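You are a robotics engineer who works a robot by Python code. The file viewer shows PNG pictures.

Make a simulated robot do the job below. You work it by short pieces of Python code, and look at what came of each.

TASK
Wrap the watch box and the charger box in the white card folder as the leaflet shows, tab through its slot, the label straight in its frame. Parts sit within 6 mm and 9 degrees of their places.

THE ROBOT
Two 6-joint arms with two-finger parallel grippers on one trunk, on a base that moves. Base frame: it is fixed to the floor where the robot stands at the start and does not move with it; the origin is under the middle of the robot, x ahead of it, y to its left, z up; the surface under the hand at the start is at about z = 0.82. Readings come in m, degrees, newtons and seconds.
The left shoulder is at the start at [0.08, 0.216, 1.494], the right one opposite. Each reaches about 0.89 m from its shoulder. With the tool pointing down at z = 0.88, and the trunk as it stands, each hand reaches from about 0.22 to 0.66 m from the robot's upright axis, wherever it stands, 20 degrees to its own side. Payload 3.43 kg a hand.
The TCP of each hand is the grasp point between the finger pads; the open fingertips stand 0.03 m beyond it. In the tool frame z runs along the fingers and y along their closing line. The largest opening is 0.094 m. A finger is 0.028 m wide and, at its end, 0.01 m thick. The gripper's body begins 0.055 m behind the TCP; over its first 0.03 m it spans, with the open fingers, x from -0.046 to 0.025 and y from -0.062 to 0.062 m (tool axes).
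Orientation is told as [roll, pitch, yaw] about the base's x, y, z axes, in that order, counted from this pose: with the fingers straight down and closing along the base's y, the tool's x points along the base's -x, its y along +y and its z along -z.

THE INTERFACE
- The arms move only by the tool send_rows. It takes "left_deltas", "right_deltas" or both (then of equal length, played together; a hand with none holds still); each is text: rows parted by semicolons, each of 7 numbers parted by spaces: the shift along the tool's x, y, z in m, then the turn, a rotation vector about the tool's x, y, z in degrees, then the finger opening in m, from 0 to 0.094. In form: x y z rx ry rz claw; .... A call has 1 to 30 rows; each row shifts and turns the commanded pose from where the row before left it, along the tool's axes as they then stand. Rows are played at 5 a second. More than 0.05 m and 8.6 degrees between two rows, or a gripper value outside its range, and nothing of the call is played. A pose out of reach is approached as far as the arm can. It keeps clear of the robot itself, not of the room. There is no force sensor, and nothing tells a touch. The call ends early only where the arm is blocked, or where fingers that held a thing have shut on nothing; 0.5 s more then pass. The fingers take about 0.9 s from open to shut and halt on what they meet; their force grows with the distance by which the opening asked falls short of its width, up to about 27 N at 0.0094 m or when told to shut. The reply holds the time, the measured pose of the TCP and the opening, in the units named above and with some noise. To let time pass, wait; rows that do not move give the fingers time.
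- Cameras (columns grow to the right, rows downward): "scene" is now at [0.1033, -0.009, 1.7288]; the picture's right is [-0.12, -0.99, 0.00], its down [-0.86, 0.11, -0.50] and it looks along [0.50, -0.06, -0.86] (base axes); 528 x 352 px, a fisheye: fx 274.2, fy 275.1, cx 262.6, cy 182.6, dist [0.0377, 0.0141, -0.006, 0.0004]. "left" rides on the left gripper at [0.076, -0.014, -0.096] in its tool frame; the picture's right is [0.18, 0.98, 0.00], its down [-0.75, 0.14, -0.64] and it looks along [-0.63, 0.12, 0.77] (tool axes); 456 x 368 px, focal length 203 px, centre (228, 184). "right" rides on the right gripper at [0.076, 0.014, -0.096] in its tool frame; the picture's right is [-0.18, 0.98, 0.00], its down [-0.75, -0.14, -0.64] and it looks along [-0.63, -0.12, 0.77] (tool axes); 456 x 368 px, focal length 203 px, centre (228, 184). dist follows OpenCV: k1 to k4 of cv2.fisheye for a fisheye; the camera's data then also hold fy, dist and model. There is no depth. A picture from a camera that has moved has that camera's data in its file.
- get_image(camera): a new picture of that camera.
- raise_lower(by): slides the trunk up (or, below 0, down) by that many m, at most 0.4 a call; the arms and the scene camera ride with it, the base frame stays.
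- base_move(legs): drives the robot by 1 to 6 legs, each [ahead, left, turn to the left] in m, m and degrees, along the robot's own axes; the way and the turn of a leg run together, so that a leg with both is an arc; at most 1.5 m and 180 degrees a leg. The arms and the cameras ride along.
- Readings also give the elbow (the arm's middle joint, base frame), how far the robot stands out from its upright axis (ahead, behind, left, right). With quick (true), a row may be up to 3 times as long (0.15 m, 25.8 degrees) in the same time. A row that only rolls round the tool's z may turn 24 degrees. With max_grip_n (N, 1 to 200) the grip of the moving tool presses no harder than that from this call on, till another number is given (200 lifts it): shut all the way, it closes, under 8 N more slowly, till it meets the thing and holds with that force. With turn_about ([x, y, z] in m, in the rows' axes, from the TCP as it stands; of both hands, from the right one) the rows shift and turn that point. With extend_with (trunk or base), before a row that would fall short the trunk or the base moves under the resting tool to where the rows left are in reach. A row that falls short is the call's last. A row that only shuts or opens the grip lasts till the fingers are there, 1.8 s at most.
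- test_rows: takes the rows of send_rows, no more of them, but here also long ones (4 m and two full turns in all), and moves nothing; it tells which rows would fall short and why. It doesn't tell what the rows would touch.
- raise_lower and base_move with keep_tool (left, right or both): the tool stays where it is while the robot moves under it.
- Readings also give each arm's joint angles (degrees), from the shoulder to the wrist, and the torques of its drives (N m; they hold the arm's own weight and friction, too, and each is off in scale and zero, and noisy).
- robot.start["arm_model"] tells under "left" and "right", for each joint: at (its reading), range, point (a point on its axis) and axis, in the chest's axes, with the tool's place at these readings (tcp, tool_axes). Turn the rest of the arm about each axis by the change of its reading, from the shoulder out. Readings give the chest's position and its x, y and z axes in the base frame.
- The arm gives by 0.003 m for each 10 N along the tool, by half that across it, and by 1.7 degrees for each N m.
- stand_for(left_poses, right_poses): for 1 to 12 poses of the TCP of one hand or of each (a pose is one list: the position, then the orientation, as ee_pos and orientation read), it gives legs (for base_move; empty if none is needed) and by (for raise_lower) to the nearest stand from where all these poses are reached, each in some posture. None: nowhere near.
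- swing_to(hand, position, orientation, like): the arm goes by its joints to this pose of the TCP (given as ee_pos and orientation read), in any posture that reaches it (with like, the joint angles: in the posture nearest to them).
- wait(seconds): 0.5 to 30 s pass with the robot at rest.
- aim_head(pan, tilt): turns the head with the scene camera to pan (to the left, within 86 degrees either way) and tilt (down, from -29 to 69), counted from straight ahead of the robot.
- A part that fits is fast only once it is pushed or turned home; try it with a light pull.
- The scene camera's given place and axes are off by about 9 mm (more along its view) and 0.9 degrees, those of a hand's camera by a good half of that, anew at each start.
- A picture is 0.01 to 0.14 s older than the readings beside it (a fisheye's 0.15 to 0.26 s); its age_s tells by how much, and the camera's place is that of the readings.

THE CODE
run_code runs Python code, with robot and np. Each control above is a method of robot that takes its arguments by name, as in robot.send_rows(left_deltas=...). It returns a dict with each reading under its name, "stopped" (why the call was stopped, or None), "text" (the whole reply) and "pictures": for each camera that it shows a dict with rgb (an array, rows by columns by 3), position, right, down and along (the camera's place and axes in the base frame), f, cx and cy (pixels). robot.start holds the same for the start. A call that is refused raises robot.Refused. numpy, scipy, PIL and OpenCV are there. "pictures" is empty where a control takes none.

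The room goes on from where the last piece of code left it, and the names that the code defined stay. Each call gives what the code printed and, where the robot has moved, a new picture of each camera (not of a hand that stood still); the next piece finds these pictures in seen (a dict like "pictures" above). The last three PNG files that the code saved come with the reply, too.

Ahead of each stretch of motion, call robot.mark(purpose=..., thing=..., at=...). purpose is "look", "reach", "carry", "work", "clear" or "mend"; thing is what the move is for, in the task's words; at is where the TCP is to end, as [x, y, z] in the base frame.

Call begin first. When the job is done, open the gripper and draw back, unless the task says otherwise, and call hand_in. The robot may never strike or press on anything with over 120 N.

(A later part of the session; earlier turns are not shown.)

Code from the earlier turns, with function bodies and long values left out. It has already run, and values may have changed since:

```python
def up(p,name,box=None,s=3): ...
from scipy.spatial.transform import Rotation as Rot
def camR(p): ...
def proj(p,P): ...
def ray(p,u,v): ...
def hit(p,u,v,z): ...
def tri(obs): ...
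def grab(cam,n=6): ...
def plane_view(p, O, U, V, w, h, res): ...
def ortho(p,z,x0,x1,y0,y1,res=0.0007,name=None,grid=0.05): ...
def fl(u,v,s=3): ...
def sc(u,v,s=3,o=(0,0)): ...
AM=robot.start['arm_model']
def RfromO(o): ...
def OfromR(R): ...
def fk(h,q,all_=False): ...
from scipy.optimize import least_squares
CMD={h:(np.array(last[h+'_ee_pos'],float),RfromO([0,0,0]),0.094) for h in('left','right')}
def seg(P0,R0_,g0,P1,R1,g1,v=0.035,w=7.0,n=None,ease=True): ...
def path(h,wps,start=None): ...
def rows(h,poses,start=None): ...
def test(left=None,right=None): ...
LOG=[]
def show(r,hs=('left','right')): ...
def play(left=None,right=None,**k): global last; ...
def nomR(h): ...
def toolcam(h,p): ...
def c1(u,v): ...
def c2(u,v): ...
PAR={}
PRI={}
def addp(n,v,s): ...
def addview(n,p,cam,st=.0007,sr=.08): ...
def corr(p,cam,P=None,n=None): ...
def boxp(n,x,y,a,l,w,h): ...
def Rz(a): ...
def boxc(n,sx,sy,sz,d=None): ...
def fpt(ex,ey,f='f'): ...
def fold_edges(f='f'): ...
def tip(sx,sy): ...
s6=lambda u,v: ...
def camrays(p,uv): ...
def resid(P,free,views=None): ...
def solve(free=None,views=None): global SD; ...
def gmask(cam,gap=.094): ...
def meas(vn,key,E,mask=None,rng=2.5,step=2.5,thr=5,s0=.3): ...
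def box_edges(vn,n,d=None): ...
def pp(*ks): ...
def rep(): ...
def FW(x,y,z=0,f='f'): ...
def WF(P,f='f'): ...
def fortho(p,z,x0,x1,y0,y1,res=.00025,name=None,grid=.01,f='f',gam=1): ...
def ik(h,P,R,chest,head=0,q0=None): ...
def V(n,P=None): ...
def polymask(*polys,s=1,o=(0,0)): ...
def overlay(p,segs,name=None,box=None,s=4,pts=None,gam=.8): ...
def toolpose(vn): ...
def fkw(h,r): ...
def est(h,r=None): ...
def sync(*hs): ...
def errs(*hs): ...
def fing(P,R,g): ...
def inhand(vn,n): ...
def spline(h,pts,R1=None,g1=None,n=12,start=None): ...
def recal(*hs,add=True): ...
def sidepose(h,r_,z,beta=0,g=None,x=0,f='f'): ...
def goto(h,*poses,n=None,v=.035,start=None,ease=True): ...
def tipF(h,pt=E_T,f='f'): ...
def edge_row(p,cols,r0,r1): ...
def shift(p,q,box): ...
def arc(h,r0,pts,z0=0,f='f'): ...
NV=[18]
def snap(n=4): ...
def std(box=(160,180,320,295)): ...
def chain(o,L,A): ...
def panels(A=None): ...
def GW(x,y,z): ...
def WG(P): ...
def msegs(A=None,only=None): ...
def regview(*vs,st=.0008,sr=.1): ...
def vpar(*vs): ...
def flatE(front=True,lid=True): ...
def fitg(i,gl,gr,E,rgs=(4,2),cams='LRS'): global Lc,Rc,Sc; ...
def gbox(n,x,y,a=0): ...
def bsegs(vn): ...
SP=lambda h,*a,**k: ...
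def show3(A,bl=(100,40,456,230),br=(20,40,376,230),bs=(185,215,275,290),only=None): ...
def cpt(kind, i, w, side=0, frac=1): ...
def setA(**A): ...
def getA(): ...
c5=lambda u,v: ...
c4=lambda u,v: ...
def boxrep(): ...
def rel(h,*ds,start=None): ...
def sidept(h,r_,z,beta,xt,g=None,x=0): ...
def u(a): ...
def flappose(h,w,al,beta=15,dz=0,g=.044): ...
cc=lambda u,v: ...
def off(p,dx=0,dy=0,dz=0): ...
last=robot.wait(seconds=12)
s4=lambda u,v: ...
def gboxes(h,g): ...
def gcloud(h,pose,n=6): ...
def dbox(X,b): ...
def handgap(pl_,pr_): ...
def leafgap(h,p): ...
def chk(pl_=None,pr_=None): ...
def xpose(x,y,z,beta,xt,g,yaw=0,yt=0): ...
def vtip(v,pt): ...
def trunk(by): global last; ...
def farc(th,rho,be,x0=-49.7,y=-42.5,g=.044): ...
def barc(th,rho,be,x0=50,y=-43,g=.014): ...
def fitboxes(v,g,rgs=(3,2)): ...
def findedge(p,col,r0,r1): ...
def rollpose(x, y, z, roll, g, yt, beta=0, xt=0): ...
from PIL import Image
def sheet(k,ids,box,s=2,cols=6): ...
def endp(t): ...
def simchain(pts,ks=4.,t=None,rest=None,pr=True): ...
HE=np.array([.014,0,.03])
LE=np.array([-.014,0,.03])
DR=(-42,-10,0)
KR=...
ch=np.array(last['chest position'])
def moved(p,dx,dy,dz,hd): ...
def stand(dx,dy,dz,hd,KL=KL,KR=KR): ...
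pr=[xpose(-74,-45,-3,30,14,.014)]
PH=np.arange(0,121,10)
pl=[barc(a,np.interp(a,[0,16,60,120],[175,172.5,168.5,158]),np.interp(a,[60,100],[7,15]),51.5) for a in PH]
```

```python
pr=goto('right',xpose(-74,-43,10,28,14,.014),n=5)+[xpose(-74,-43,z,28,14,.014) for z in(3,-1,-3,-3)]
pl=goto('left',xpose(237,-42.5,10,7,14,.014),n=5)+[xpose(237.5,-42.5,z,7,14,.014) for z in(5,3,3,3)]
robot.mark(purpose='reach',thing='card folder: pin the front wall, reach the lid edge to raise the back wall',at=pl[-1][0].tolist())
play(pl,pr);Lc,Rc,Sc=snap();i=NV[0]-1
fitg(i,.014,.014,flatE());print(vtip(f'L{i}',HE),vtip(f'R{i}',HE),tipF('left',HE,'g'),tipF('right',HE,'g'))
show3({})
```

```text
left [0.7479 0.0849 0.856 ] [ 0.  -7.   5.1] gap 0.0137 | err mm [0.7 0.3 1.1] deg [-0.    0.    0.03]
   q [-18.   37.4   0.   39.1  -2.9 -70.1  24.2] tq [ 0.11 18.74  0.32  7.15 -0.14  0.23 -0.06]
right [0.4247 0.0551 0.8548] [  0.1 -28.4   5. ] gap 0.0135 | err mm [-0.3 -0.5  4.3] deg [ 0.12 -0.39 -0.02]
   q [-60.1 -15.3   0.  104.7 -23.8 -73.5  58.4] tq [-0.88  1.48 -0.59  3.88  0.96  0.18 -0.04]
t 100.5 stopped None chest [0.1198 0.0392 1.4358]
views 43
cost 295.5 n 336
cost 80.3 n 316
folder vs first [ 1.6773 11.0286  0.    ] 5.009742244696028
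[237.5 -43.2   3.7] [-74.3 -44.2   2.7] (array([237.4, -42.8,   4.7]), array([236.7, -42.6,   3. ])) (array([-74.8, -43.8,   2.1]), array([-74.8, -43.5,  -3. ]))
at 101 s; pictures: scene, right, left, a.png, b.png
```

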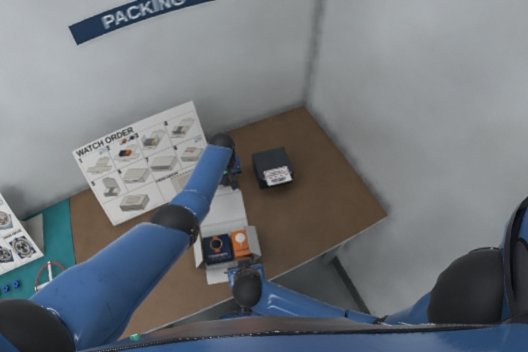

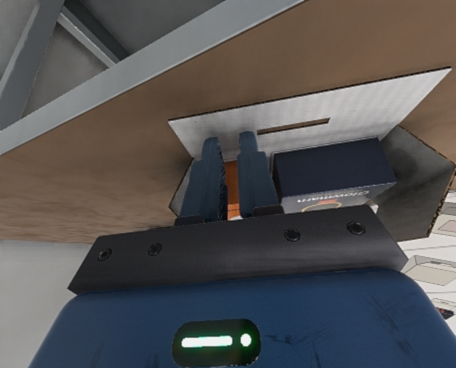

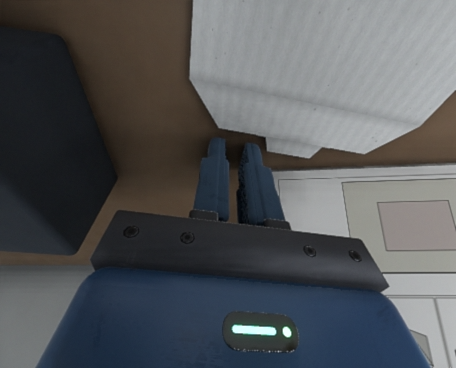

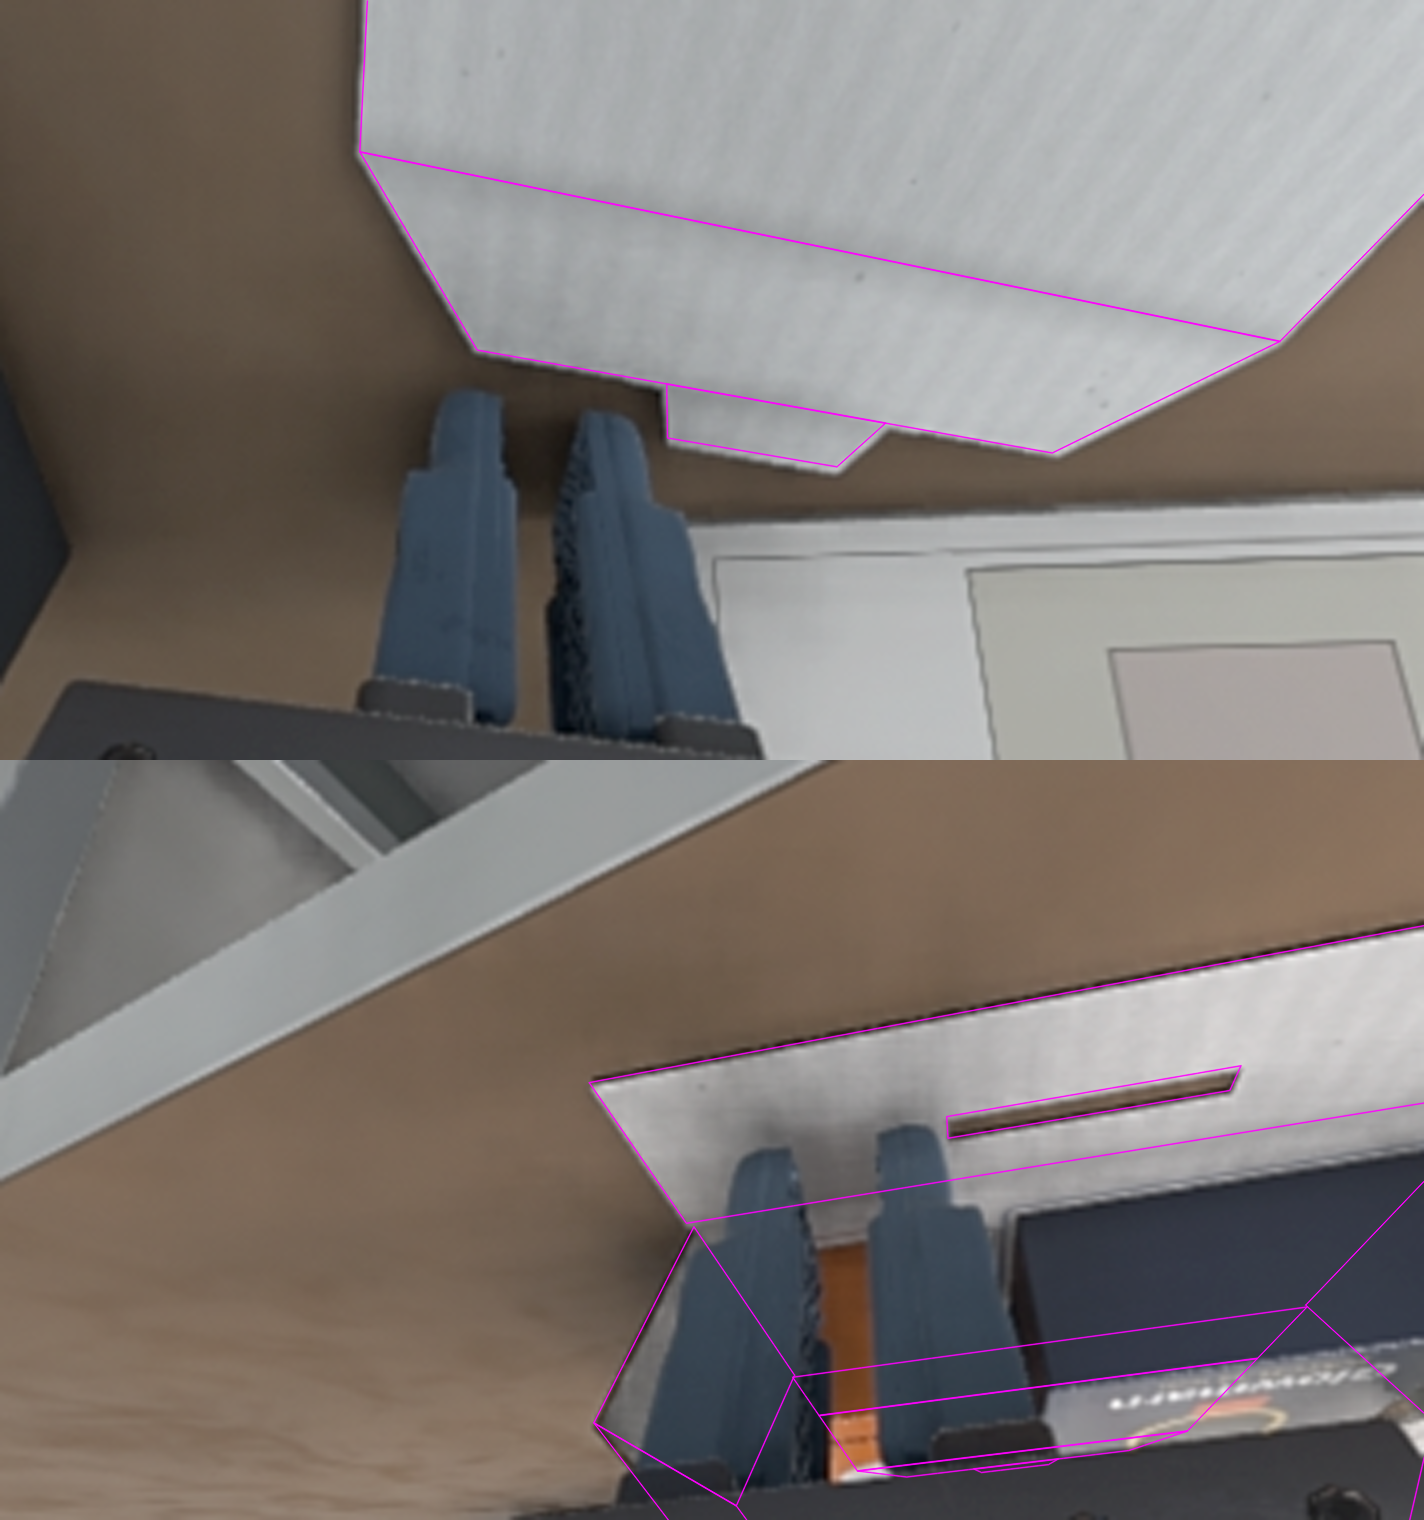

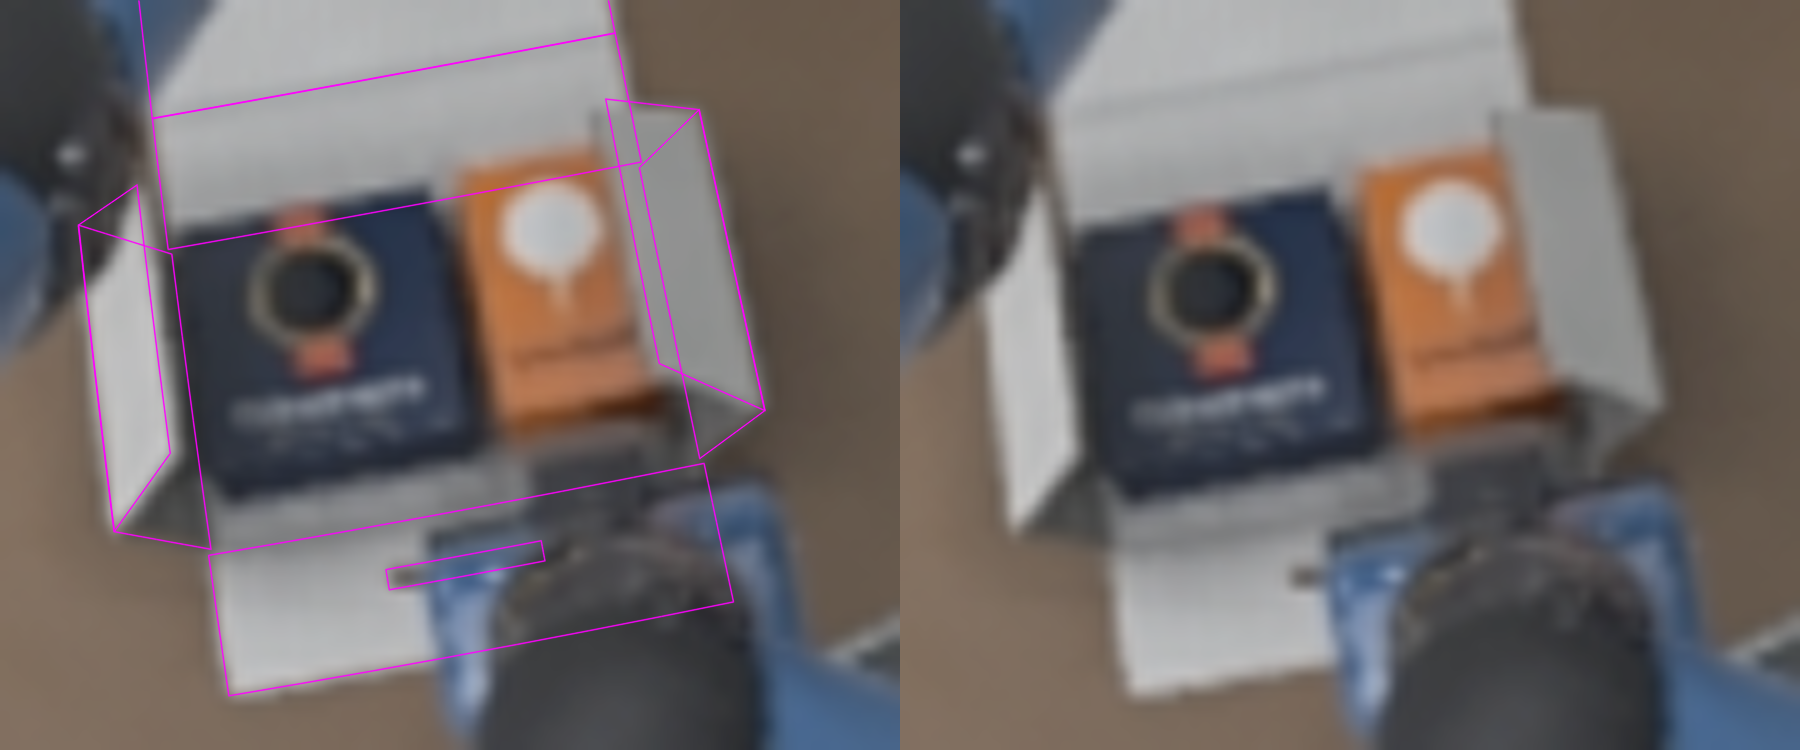

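```python
print(len(LOG))
def frames(h,q):
    A=AM[h];R=np.eye(3);t=np.zeros(3);out=[]
    for i in range(7):
        a=R@np.array(A['axis'][i]);p=R@np.array(A['point'][i])+t;D_=Rot.from_rotvec(a*np.radians(q[i]-A['at'][i])).as_matrix();R=D_@R;t=D_@(t-p)+p;out.append((a,p,R))
    return out,R@np.array(A['tcp'])+t
def greg(h,q):
    F,tcp=frames(h,q);g=np.array([0,0,9.81]);Y=np.zeros((7,35))
    for i in range(7):
        Y[i,28+i]=1
        for j in range(i,7):
            Y[i,4*j]=F[i][0]@np.cross(F[j][1]-F[i][1],g)
            for k in range(3): Y[i,4*j+1+k]=F[i][0]@np.cross(F[j][2][:,k],g)*.1
    return Y
def jac(h,q):
    F,tcp=frames(h,q);P,R=fk(h,np.array(q));tip=P+R@[0,0,.03];return np.array([np.cross(a,tip-p) for a,p,_ in F])
GP={}
def fitgrav():
    for h in('left','right'):
        S=[r for c,r in LOG];Y=np.array([greg(h,r[h+'_joint angles']) for r in S]);T=np.array([r[h+'_joint torques'] for r in S]);sg=np.array([.35,.5,.2,.25,.08,.08,.06])
        o=least_squares(lambda x:np.r_[((Y@x-T)/sg).ravel(),x/3],np.zeros(35),loss='cauchy');GP[h]=o.x;print(h,np.median(abs(Y@o.x-T),0).round(2))
def force(h,r=None):
    r=r or last;q=r[h+'_joint angles'];sg=np.array([.4,.6,.25,.3,.08,.08,.06]);d=np.array(r[h+'_joint torques'])-greg(h,q)@GP[h]
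    F=np.linalg.lstsq(jac(h,q)/sg[:,None],d/sg,rcond=None)[0];return (Rz(PAR['ga']).T@np.array(r['chest axes']).T@F).round(1)
fitgrav()
for c,r in LOG[-22:]: print(r['time'],force('left',r),force('right',r))
```

```text
42
left [0.23 0.4  0.07 0.28 0.05 0.06 0.02]
right [0.35 0.49 0.14 0.24 0.11 0.06 0.03]
47.1 [  0.7  -1.3 -10.6] [ 0.  -0.3  0.9]
48.5 [-0.  -2.1  0.7] [ 0.4  1.5 -0.4]
56.6 [ 0.3  0.  -0.2] [-0.3  0.1  0.2]
59.3 [-0.1  0.1  0.3] [ 0.3 -0.1 -0.2]
60.6 [ 0.  -0.1  0.1] [ 0.5 -0.2 -0.5]
61.1 [-0.1  0.4  1. ] [-0.1 -0.1  0.6]
63.1 [-0.1  0.   0.1] [-0.1 -0.3  0.5]
65.4 [-0.  -0.1 -0.4] [-0.  -0.5  0.3]
67.0 [0.3 0.2 0.2] [ 0.9  0.4 -2.3]
68.2 [-0.3  0.7  0.1] [ 0.9 -2.  -3.9]
81.4 [ 0.1  0.  -0.2] [-0.2  0.1 -0.6]
84.8 [-0.   0.2  1.2] [-0.2  0.2 -0.2]
86.6 [-0.4 -0.3 -1.3] [ 1.2  0.3 -3.9]
87.3 [-2.3  0.2  0.7] [ 4.1  0.7 -1.7]
89.5 [-1.5  0.6  1.1] [ 0.5  1.1 -0.9]
90.9 [-0.7  0.5  0.5] [ 0.8 -0.4  1.1]
92.4 [-1.5  0.3  0.7] [-0.3 -0.3  0.4]
93.8 [-0.1  0.3  1.3] [ 5.4  0.7 -8.1]
94.6 [-3.6 -0.  -1. ] [ 5.9  3.5 -8.1]
96.9 [-7.4  0.7 -1. ] [ 6.5  2.9 -8. ]
98.5 [0.4 0.1 0.7] [-0.3 -0.6 -0.3]
100.5 [0.3 0.2 1.4] [-2.1  3.5 -8.9]
at 101 s; pictures: none, as the robot has not moved
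```

```python
robot.mark(purpose='work',thing='card folder: raise the back wall with the lid',at=barc(100,165,15,51.5)[0].tolist())
pl=[xpose(x,-42.5,z,7,14,.014) for x,z in((235,-1),(233,-3.2),(229.5,-3.4),(226,-3.2))]
play(pl,rel('right',(0,0,-1)));print(force('left'),force('right'));Lc,Rc,Sc=snap();i=NV[0]-1
fitg(i,.014,.014,flatE());print(vtip(f'L{i}',HE),vtip(f'R{i}',HE),tipF('left',HE,'g'),tipF('right',HE,'g'))
Image.fromarray(np.hstack([overlay(p,[],None,(195,120,275,175),10) for p in(Lc,L39)])).save('a.png')
```

```text
left [0.7403 0.0845 0.8517] [ 0.  -7.5  5.1] gap 0.0137 | err mm [3.8 0.7 3. ] deg [ 0.04 -0.5   0.09]
   q [-18.5  35.5   0.   41.7  -3.1 -70.4  24.6] tq [-0.54 14.63  0.27  4.6   0.2  -0.44 -0.01]
right [0.4246 0.0552 0.8547] [  0.  -28.4   5.1] gap 0.0135 | err mm [-0.4 -0.4  5.2] deg [ 0.04 -0.4   0.03]
   q [-60.2 -15.3   0.  104.7 -24.  -73.5  58.5] tq [-0.85  1.89 -1.06  2.41  1.43  0.38 -0.04]
t 101.7 stopped None chest [0.1194 0.0393 1.4357]
[-2.4 -0.  -3.4] [ -0.6   5.4 -14.2]
views 44
cost 212.2 n 308
cost 116.5 n 310
folder vs first [ 1.7014 12.1565  0.    ] 5.070179689900523
[230.3 -43.6  -0.9] [-74.4 -44.1   2.7] (array([230.3, -44.4,   0.3]), array([225.9, -43.9,  -3.2])) (array([-75. , -44.1,   1.8]), array([-74.8, -44.5,  -4. ]))
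at 102 s; pictures: scene, left, a.png
```

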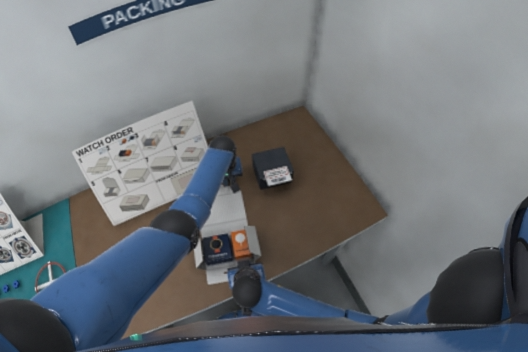

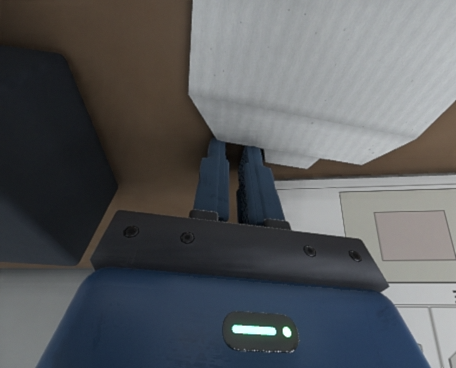

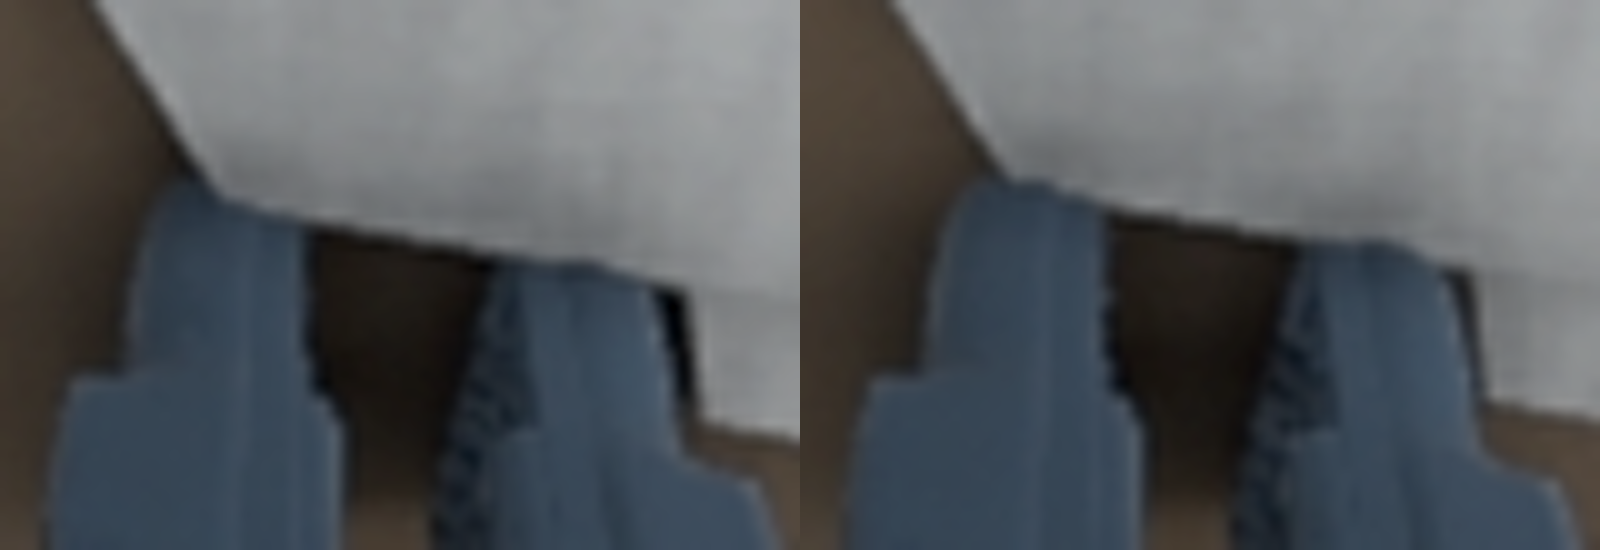

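```python
pl=[barc(a,r,7,51.5,-43.7) for a,r in((-1,172.3),(-.4,171.5),(1,171),(3.5,170.7),(7,170.5),(12,170.5),(18,170.5),(25,170.5),(33,170.5),(41,170),(48,169.5),(53,169),(55,168.7),(55,168.7))]
play(pl);print(force('left'),force('right'));Lc,Rc,Sc=snap();i=NV[0]-1
print(vtip(f'L{i}',HE),vtip(f'R{i}',HE),tipF('left',HE,'g'),tipF('right',HE,'g'))
show3(dict(bw=27,lid=36,ff=7),bl=(100,0,456,190))
```

```text
left [0.6579 0.0771 0.9925] [ 0.  -7.2  5.1] gap 0.0137 | err mm [-1.2 -0.   2.4] deg [ 0.02 -0.2   0.03]
   q [ -22.4   20.4    0.    92.2   -3.4 -106.2   26.6] tq [ 0.46 14.17  0.29  6.43  0.05 -0.12 -0.04]
t 104.5 stopped None chest [0.1194 0.0392 1.4357]
[-1.1  0.1 -0.7] [ -1.4   4.8 -13.1]
views 45
[147.5 -44.3 140.7] [-75.2 -42.5   1.3] (array([147.3, -44. , 141.1]), array([148.3, -43.7, 138.2])) (array([-75.4, -44.3,   1.6]), array([-74.8, -44.5,  -4. ]))
at 105 s; pictures: scene, left, a.png, b.png
```

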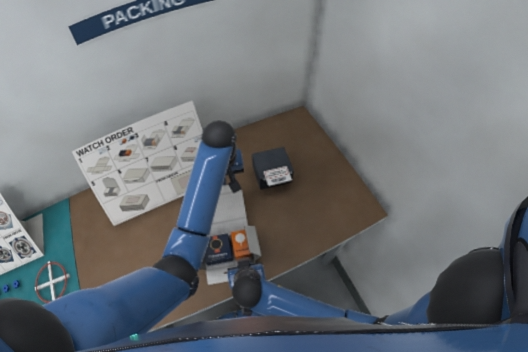

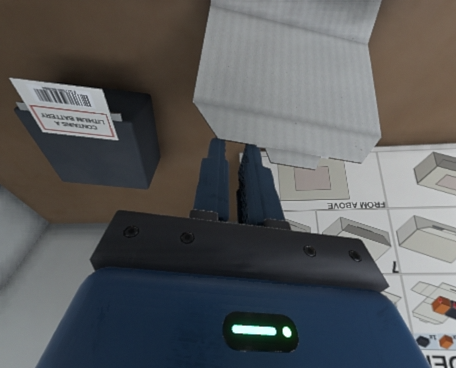

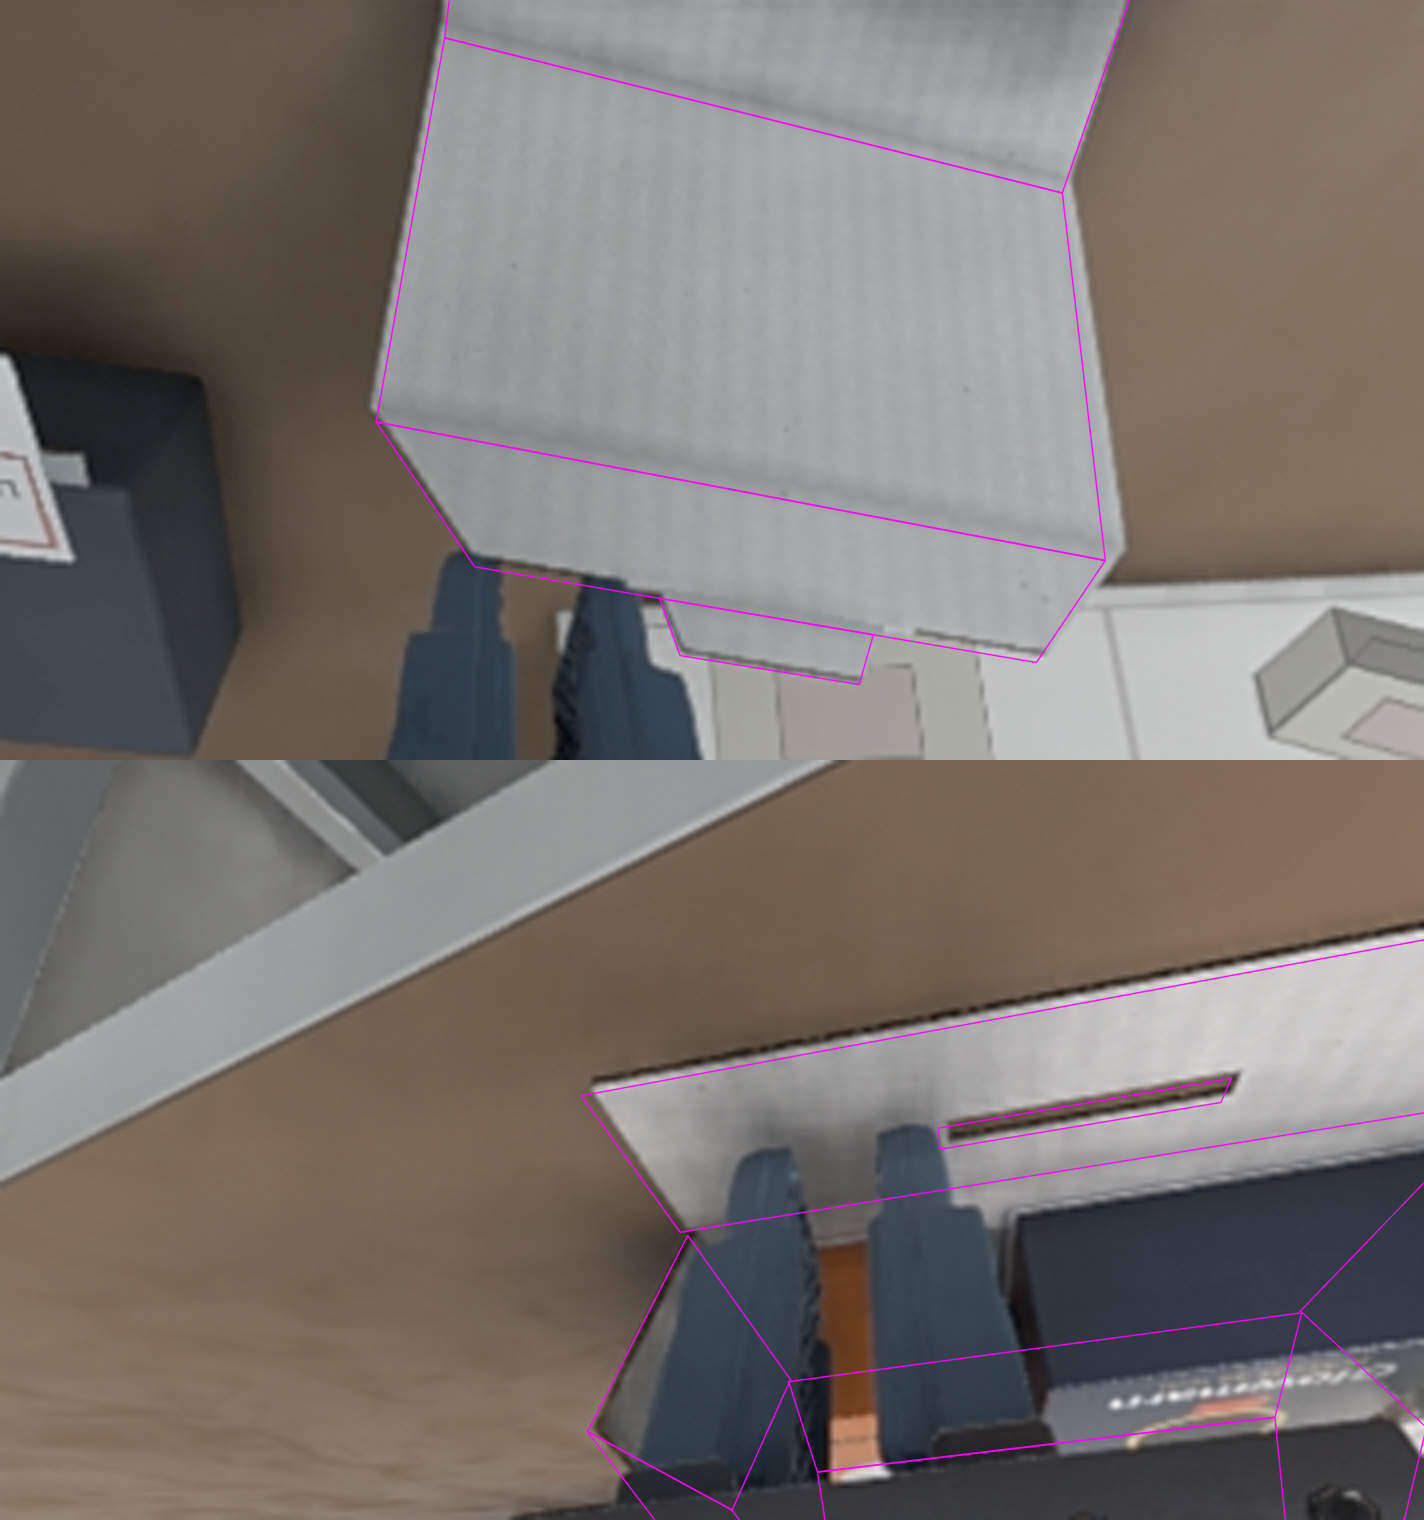

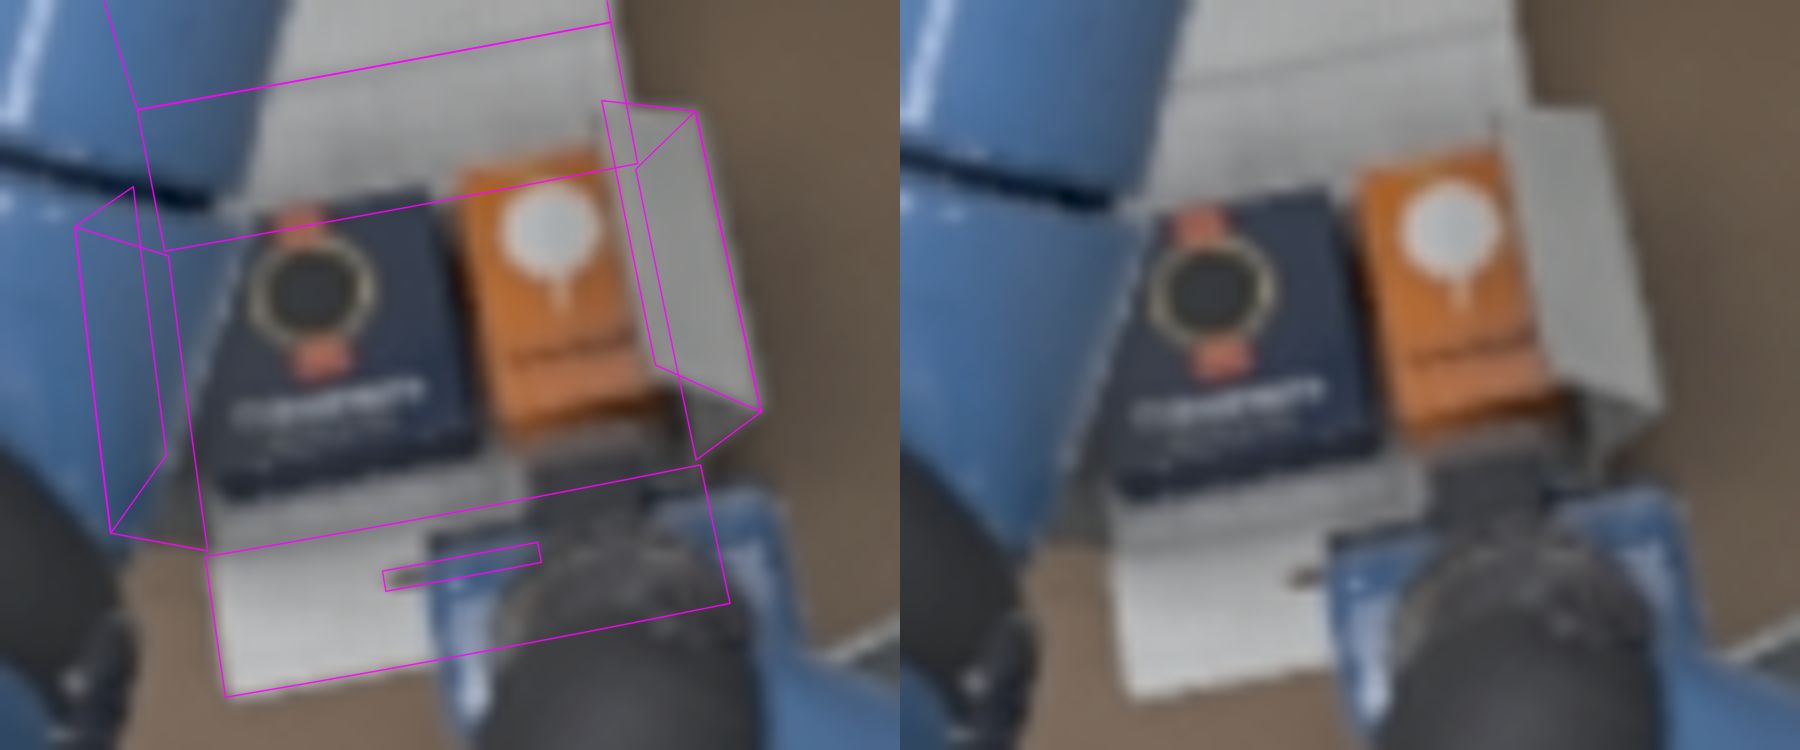

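```python
def chainE(side=1,tab=True):
    E=[]
    for s in(1,-1):
        E+=[(cpt('b',0,s*78.5,side,.2),cpt('b',0,s*78.5,side)),(cpt('b',1,s*78.5,side,0),cpt('b',1,s*78.5,side)),(cpt('b',2,s*78.5,side,0),cpt('b',2,s*56.4,side))]
    E+=[(cpt('b',2,56.4,side),cpt('b',2,30,side)),(cpt('b',2,-56.4,side),cpt('b',2,-22,side))]
    if tab: E+=[(cpt('b',3,17.5,side),cpt('b',3,-17.5,side))]
    return E
print([k for k in PAR if k.startswith('A_')],PRI['A_bw'])
setA(bw=31,lid=35,ff=3,tab=0);regview('L45')
for rg in(4,2):
    pts=meas('L45','c',chainE(),None,rg);solve(['A_bw','A_lid','A_ff']+vpar('L45'),['L45'])
print(getA(),{k:np.degrees(SD[k]).round(1) for k in('A_bw','A_lid','A_ff')});Lc=V('L45')
print('edge',WG(cpt('b',2,-43,1)(PAR)),WG(cpt('b',2,-43,-1)(PAR)),'tip',vtip('L45',HE))
overlay(Lc,msegs({},['bw','lid','ff','tab']),'a.png',(180,0,400,190),6)
Image.fromarray(np.hstack([overlay(p,[],None,(195,120,275,175),10) for p in(L45,L42)])).save('b.png')
```

```text
['A_lw', 'A_lf', 'A_rw', 'A_rf', 'A_fw', 'A_bw', 'A_lid', 'A_ff', 'A_tab'] (0.0, 10)
cost 74.4 n 168
cost 36.9 n 179
{'lw': 60.0, 'lf': 62.5, 'rw': 62.0, 'rf': 62.5, 'fw': 0.0, 'bw': 30.1, 'lid': 34.3, 'ff': 2.4, 'tab': 0.0} {'A_bw': np.float64(1.1), 'A_lid': np.float64(1.3), 'A_ff': np.float64(1.2)}
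edge [147.1546 -43.     144.846 ] [148.8195 -43.     144.1319] tip [148.1 -43.4 141.5]
at 105 s; pictures: a.png, b.png
```

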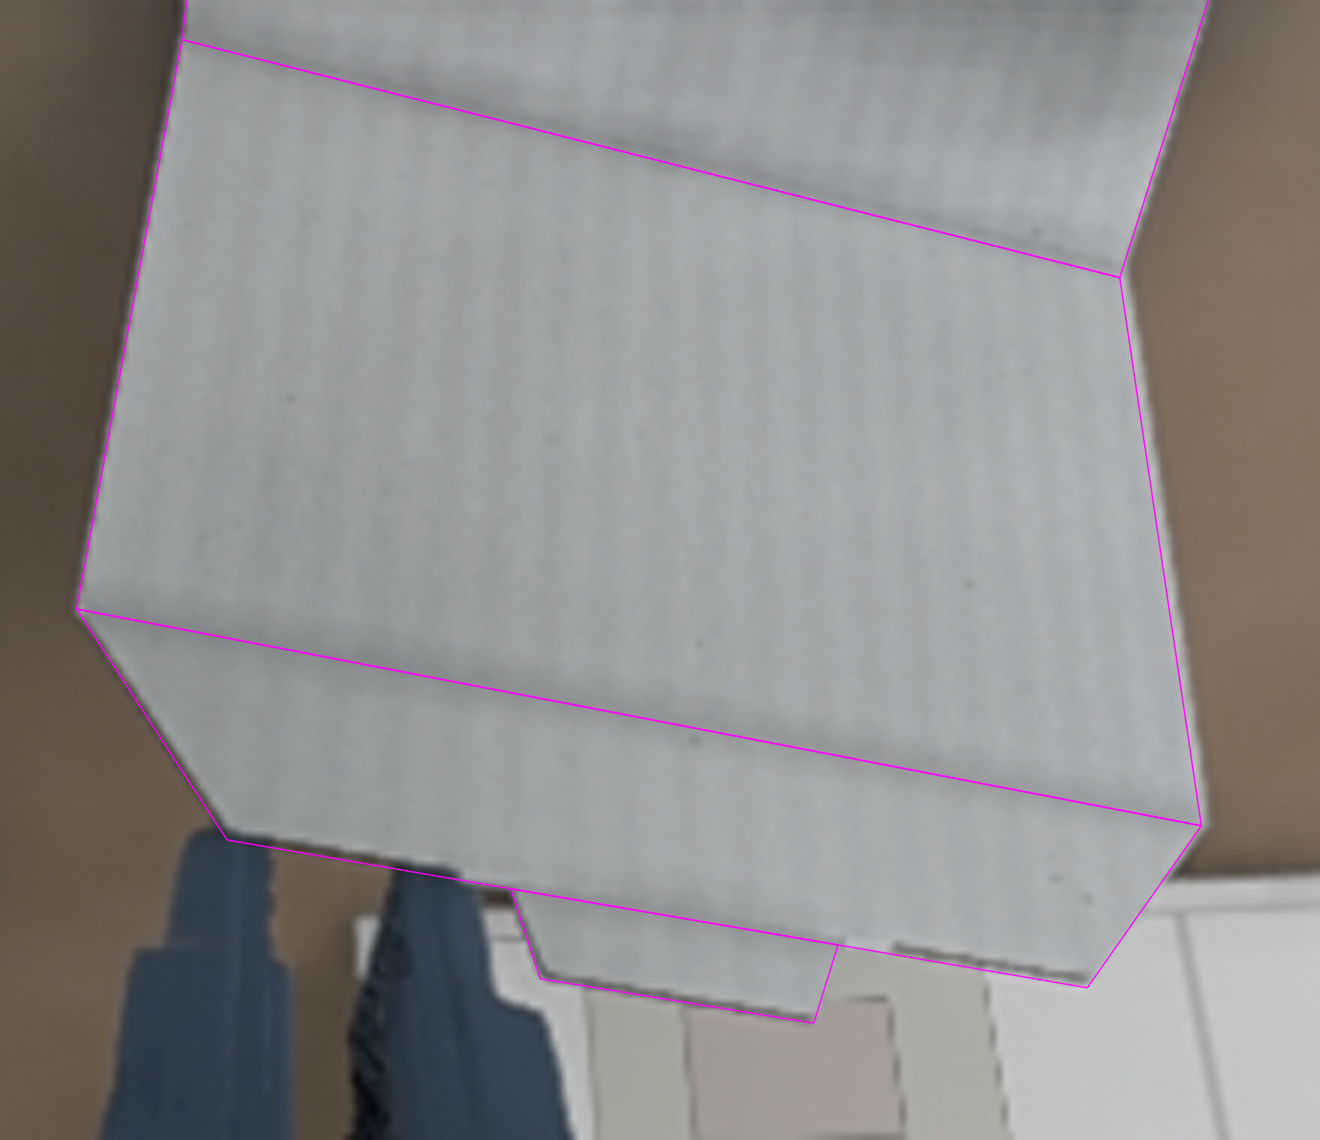

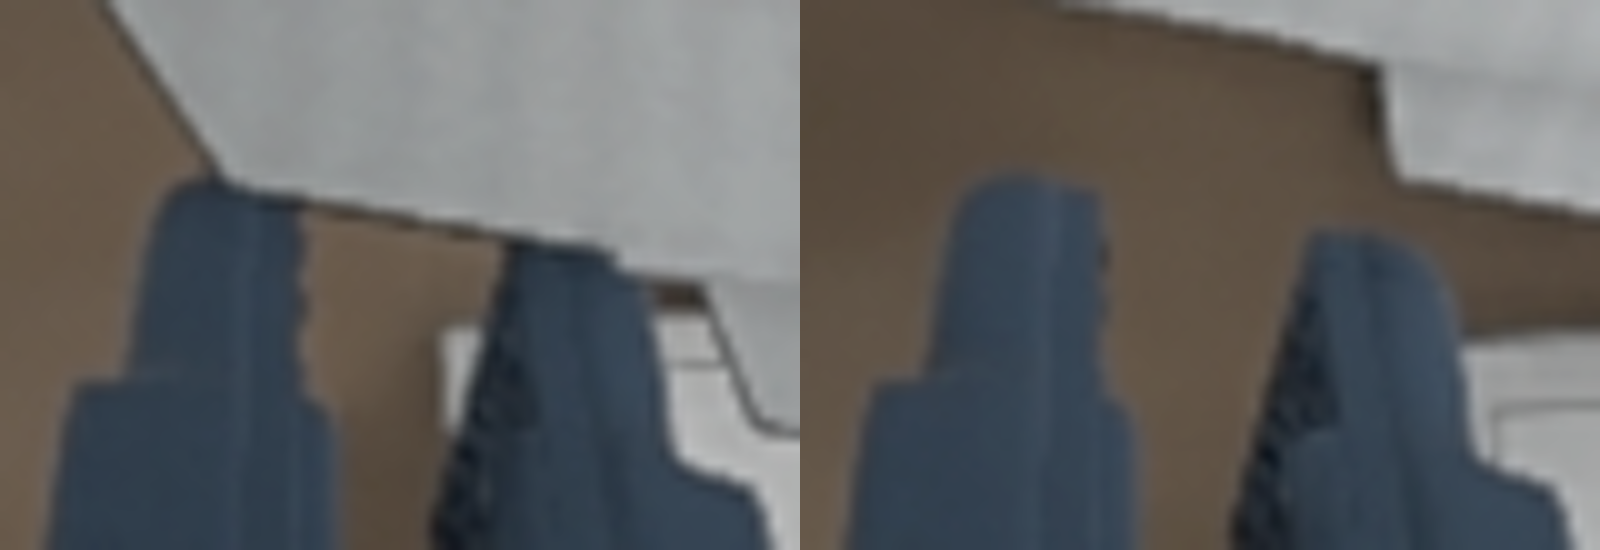

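```python
pl=[barc(a,r,b,51.5,-43.7) for a,r,b in((59,168.3,7),(66,167.8,8),(74,167.3,9.5),(82,166.8,11),(90,166.3,12.5),(97,166,13.5),(101,165.8,14),(102,165.7,14),(102,165.7,14))]
chk(pl);test(pl)
KL=dict(rel=barc(75,190,14,51.5),chg=off(rollpose(5,-42,40,0,.02,0),*DR),over=off(rollpose(60,0,185,22,.03,0),*DR),top=off(rollpose(150,45,165,22,.03,0),*DR),mid=off(rollpose(0,45,160,22,.03,0),*DR),mid2=off(rollpose(-55,45,115,18,.03,0),*DR),flat=off(rollpose(-55,50,47,0,.03,0),*DR),flap=off(rollpose(-55,50,45,15,.03,0),*DR),beh=off(rollpose(65,-45,15,0,.0,0),*DR))
KR['pin0']=CMD['right']
stand(-.17,0.05,0.0,0,KL,KR);stand(-.17,0.1,0.04,0,KL,KR)
```

```text
hand gap [159, 147, 128, 106, 83, 62, 50, 47, 47]
leaflet [156, 176, 199, 220, 241, 257, 266, 268, 268]
lowest [[144, 153, 161, 165, 166, 165, 163, 162, 162], [-4, -4, -4, -4, -4, -4, -4, -4, -4]]
every row is in reach
--- -0.17 0.05 0.0 0
left rel [-24.1  40.7   0.   65.3  -6.8 -93.7  28. ] 0.0 OK
left chg [-30.2  24.8   0.   67.2   0.  -92.1 -54.7] 0.0 OK
left over [-28.3  19.6   0.   98.7 -12.  -99.5 -60.6] 0.0 OK
left top [-18.5  27.5   0.   82.4  -8.6 -89.6 -68. ] 0.0 OK
left mid [-27.6   7.2   0.  111.3 -11.8 -99.5 -61.3] 0.0 OK
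left mid2 [-31.1   0.2   0.  112.2 -10.6 -97.6 -56.6] 0.0 OK
left flat [ -24.4    7.7    0.    92.9    0.  -100.6  -60.5] 0.0 OK
left flap [-29.3  -0.5   0.  100.9  -8.4 -87.9 -56.2] 0.0 OK
left beh [-26.9  38.2   0.   39.9   0.  -78.1 -58.1] 0.0 OK
right pin [-33.6 -11.3   0.   98.8 -18.9 -57.4  34.5] 0.0 OK
right scoop [-33.6 -17.1   0.   99.8 -20.1 -52.8  36.4] 0.0 OK
right wall [-33.6 -18.9   0.   95.5 -44.9 -33.6  57.1] 0.0 OK
right tab [-50.2 -16.1   0.  105.7 -35.4 -59.8  55.1] 0.0 OK
right tab2 [-50.9 -14.3   0.   92.3 -53.  -47.4  72.6] 0.0 OK
right push [-32.4 -10.2   0.  105.5 -11.7 -73.1  28.5] 0.0 OK
right pin0 [-30.   -1.2   0.   90.5 -12.7 -64.2  27.9] 0.0 OK
--- -0.17 0.1 0.04 0
left rel [-28.4  44.9   0.   50.2  -7.7 -83.4  33.6] 0.0 OK
left chg [-34.8  32.4   0.   47.4   0.  -79.8 -50.1] 0.0 OK
left over [-33.5  21.6   0.   88.1 -13.5 -92.1 -54. ] 0.0 OK
left top [-23.6  29.5   0.   71.8 -10.4 -82.  -61.6] 0.0 OK
left mid [-33.9   9.1   0.  101.3 -13.6 -92.9 -53.9] 0.0 OK
left mid2 [-37.7   3.3   0.  101.3 -12.1 -91.2 -48.9] 0.0 OK
left flat [-30.5  11.5   0.   80.8   0.  -92.3 -54.4] 0.0 OK
left flap [-35.9   3.8   0.   88.8  -9.9 -81.3 -48.5] 0.0 OK
left beh [-31.3  48.7   0.   12.5   0.  -57.4 -53.7] 16.79 w 1 (row 1: the arm is stretched; short by 0.023 m and 10.0 degrees; the last po
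right pin [-24.2 -13.6   0.   93.5 -14.8 -47.3  26. ] 0.0 OK
right scoop [-22.4 -18.7   0.   93.5 -14.8 -41.9  25.5] 0.0 OK
right wall [-21.2 -19.7   0.   88.2 -42.8 -19.6  50.6] 0.0 OK
right tab [-41.7 -20.4   0.  101.6 -34.6 -48.   52.5] 0.0 OK
right tab2 [-42.4 -17.2   0.   86.8 -58.  -35.9  76. ] 0.0 OK
right push [-23.4 -13.3   0.  101.   -8.5 -64.1  20.4] 0.0 OK
right pin0 [-22.3  -3.5   0.   85.7  -9.7 -55.7  20.8] 0.0 OK
at 105 s; pictures: scene
```

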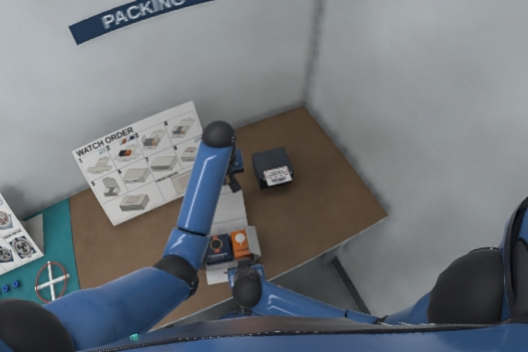

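```python
pl=[barc(a,r,b,51.5,-43.7) for a,r,b in((59,168.3,7),(66,167.8,8),(74,167.3,9.5),(82,166.8,11),(90,166.3,12.5),(98,166,13.5),(104,165.8,14),(106,165.7,14.5),(106,165.7,14.5))]
chk(pl[-1:]);test(pl)
play(pl);print(force('left'),force('right'));Lc,Rc,Sc=snap();i=NV[0]-1
print(vtip(f'L{i}',HE),vtip(f'R{i}',HE))
show3(dict(bw=76,lid=40,ff=2),bl=(100,0,456,190))
```

```text
hand gap [34]
leaflet [276]
lowest [[159], [-4]]
every row is in reach
left [0.5123 0.0642 1.0138] [  0.2 -15.    5.1] gap 0.0137 | err mm [-0.7  0.   1.5] deg [ 0.24 -0.48  0.08]
   q [ -36.9    0.2    0.   122.3  -10.8 -111.1   37.3] tq [ 0.67  8.37  0.19  6.44 -0.02  0.1  -0.06]
t 106.6 stopped None chest [0.1196 0.0393 1.4357]
[-0.9 -0.2 -0.6] [ -2.1   5.  -11.7]
views 46
[  4.5 -44.2 160.8] [-75.2 -42.5   1.3]
at 107 s; pictures: scene, left, a.png, b.png
```

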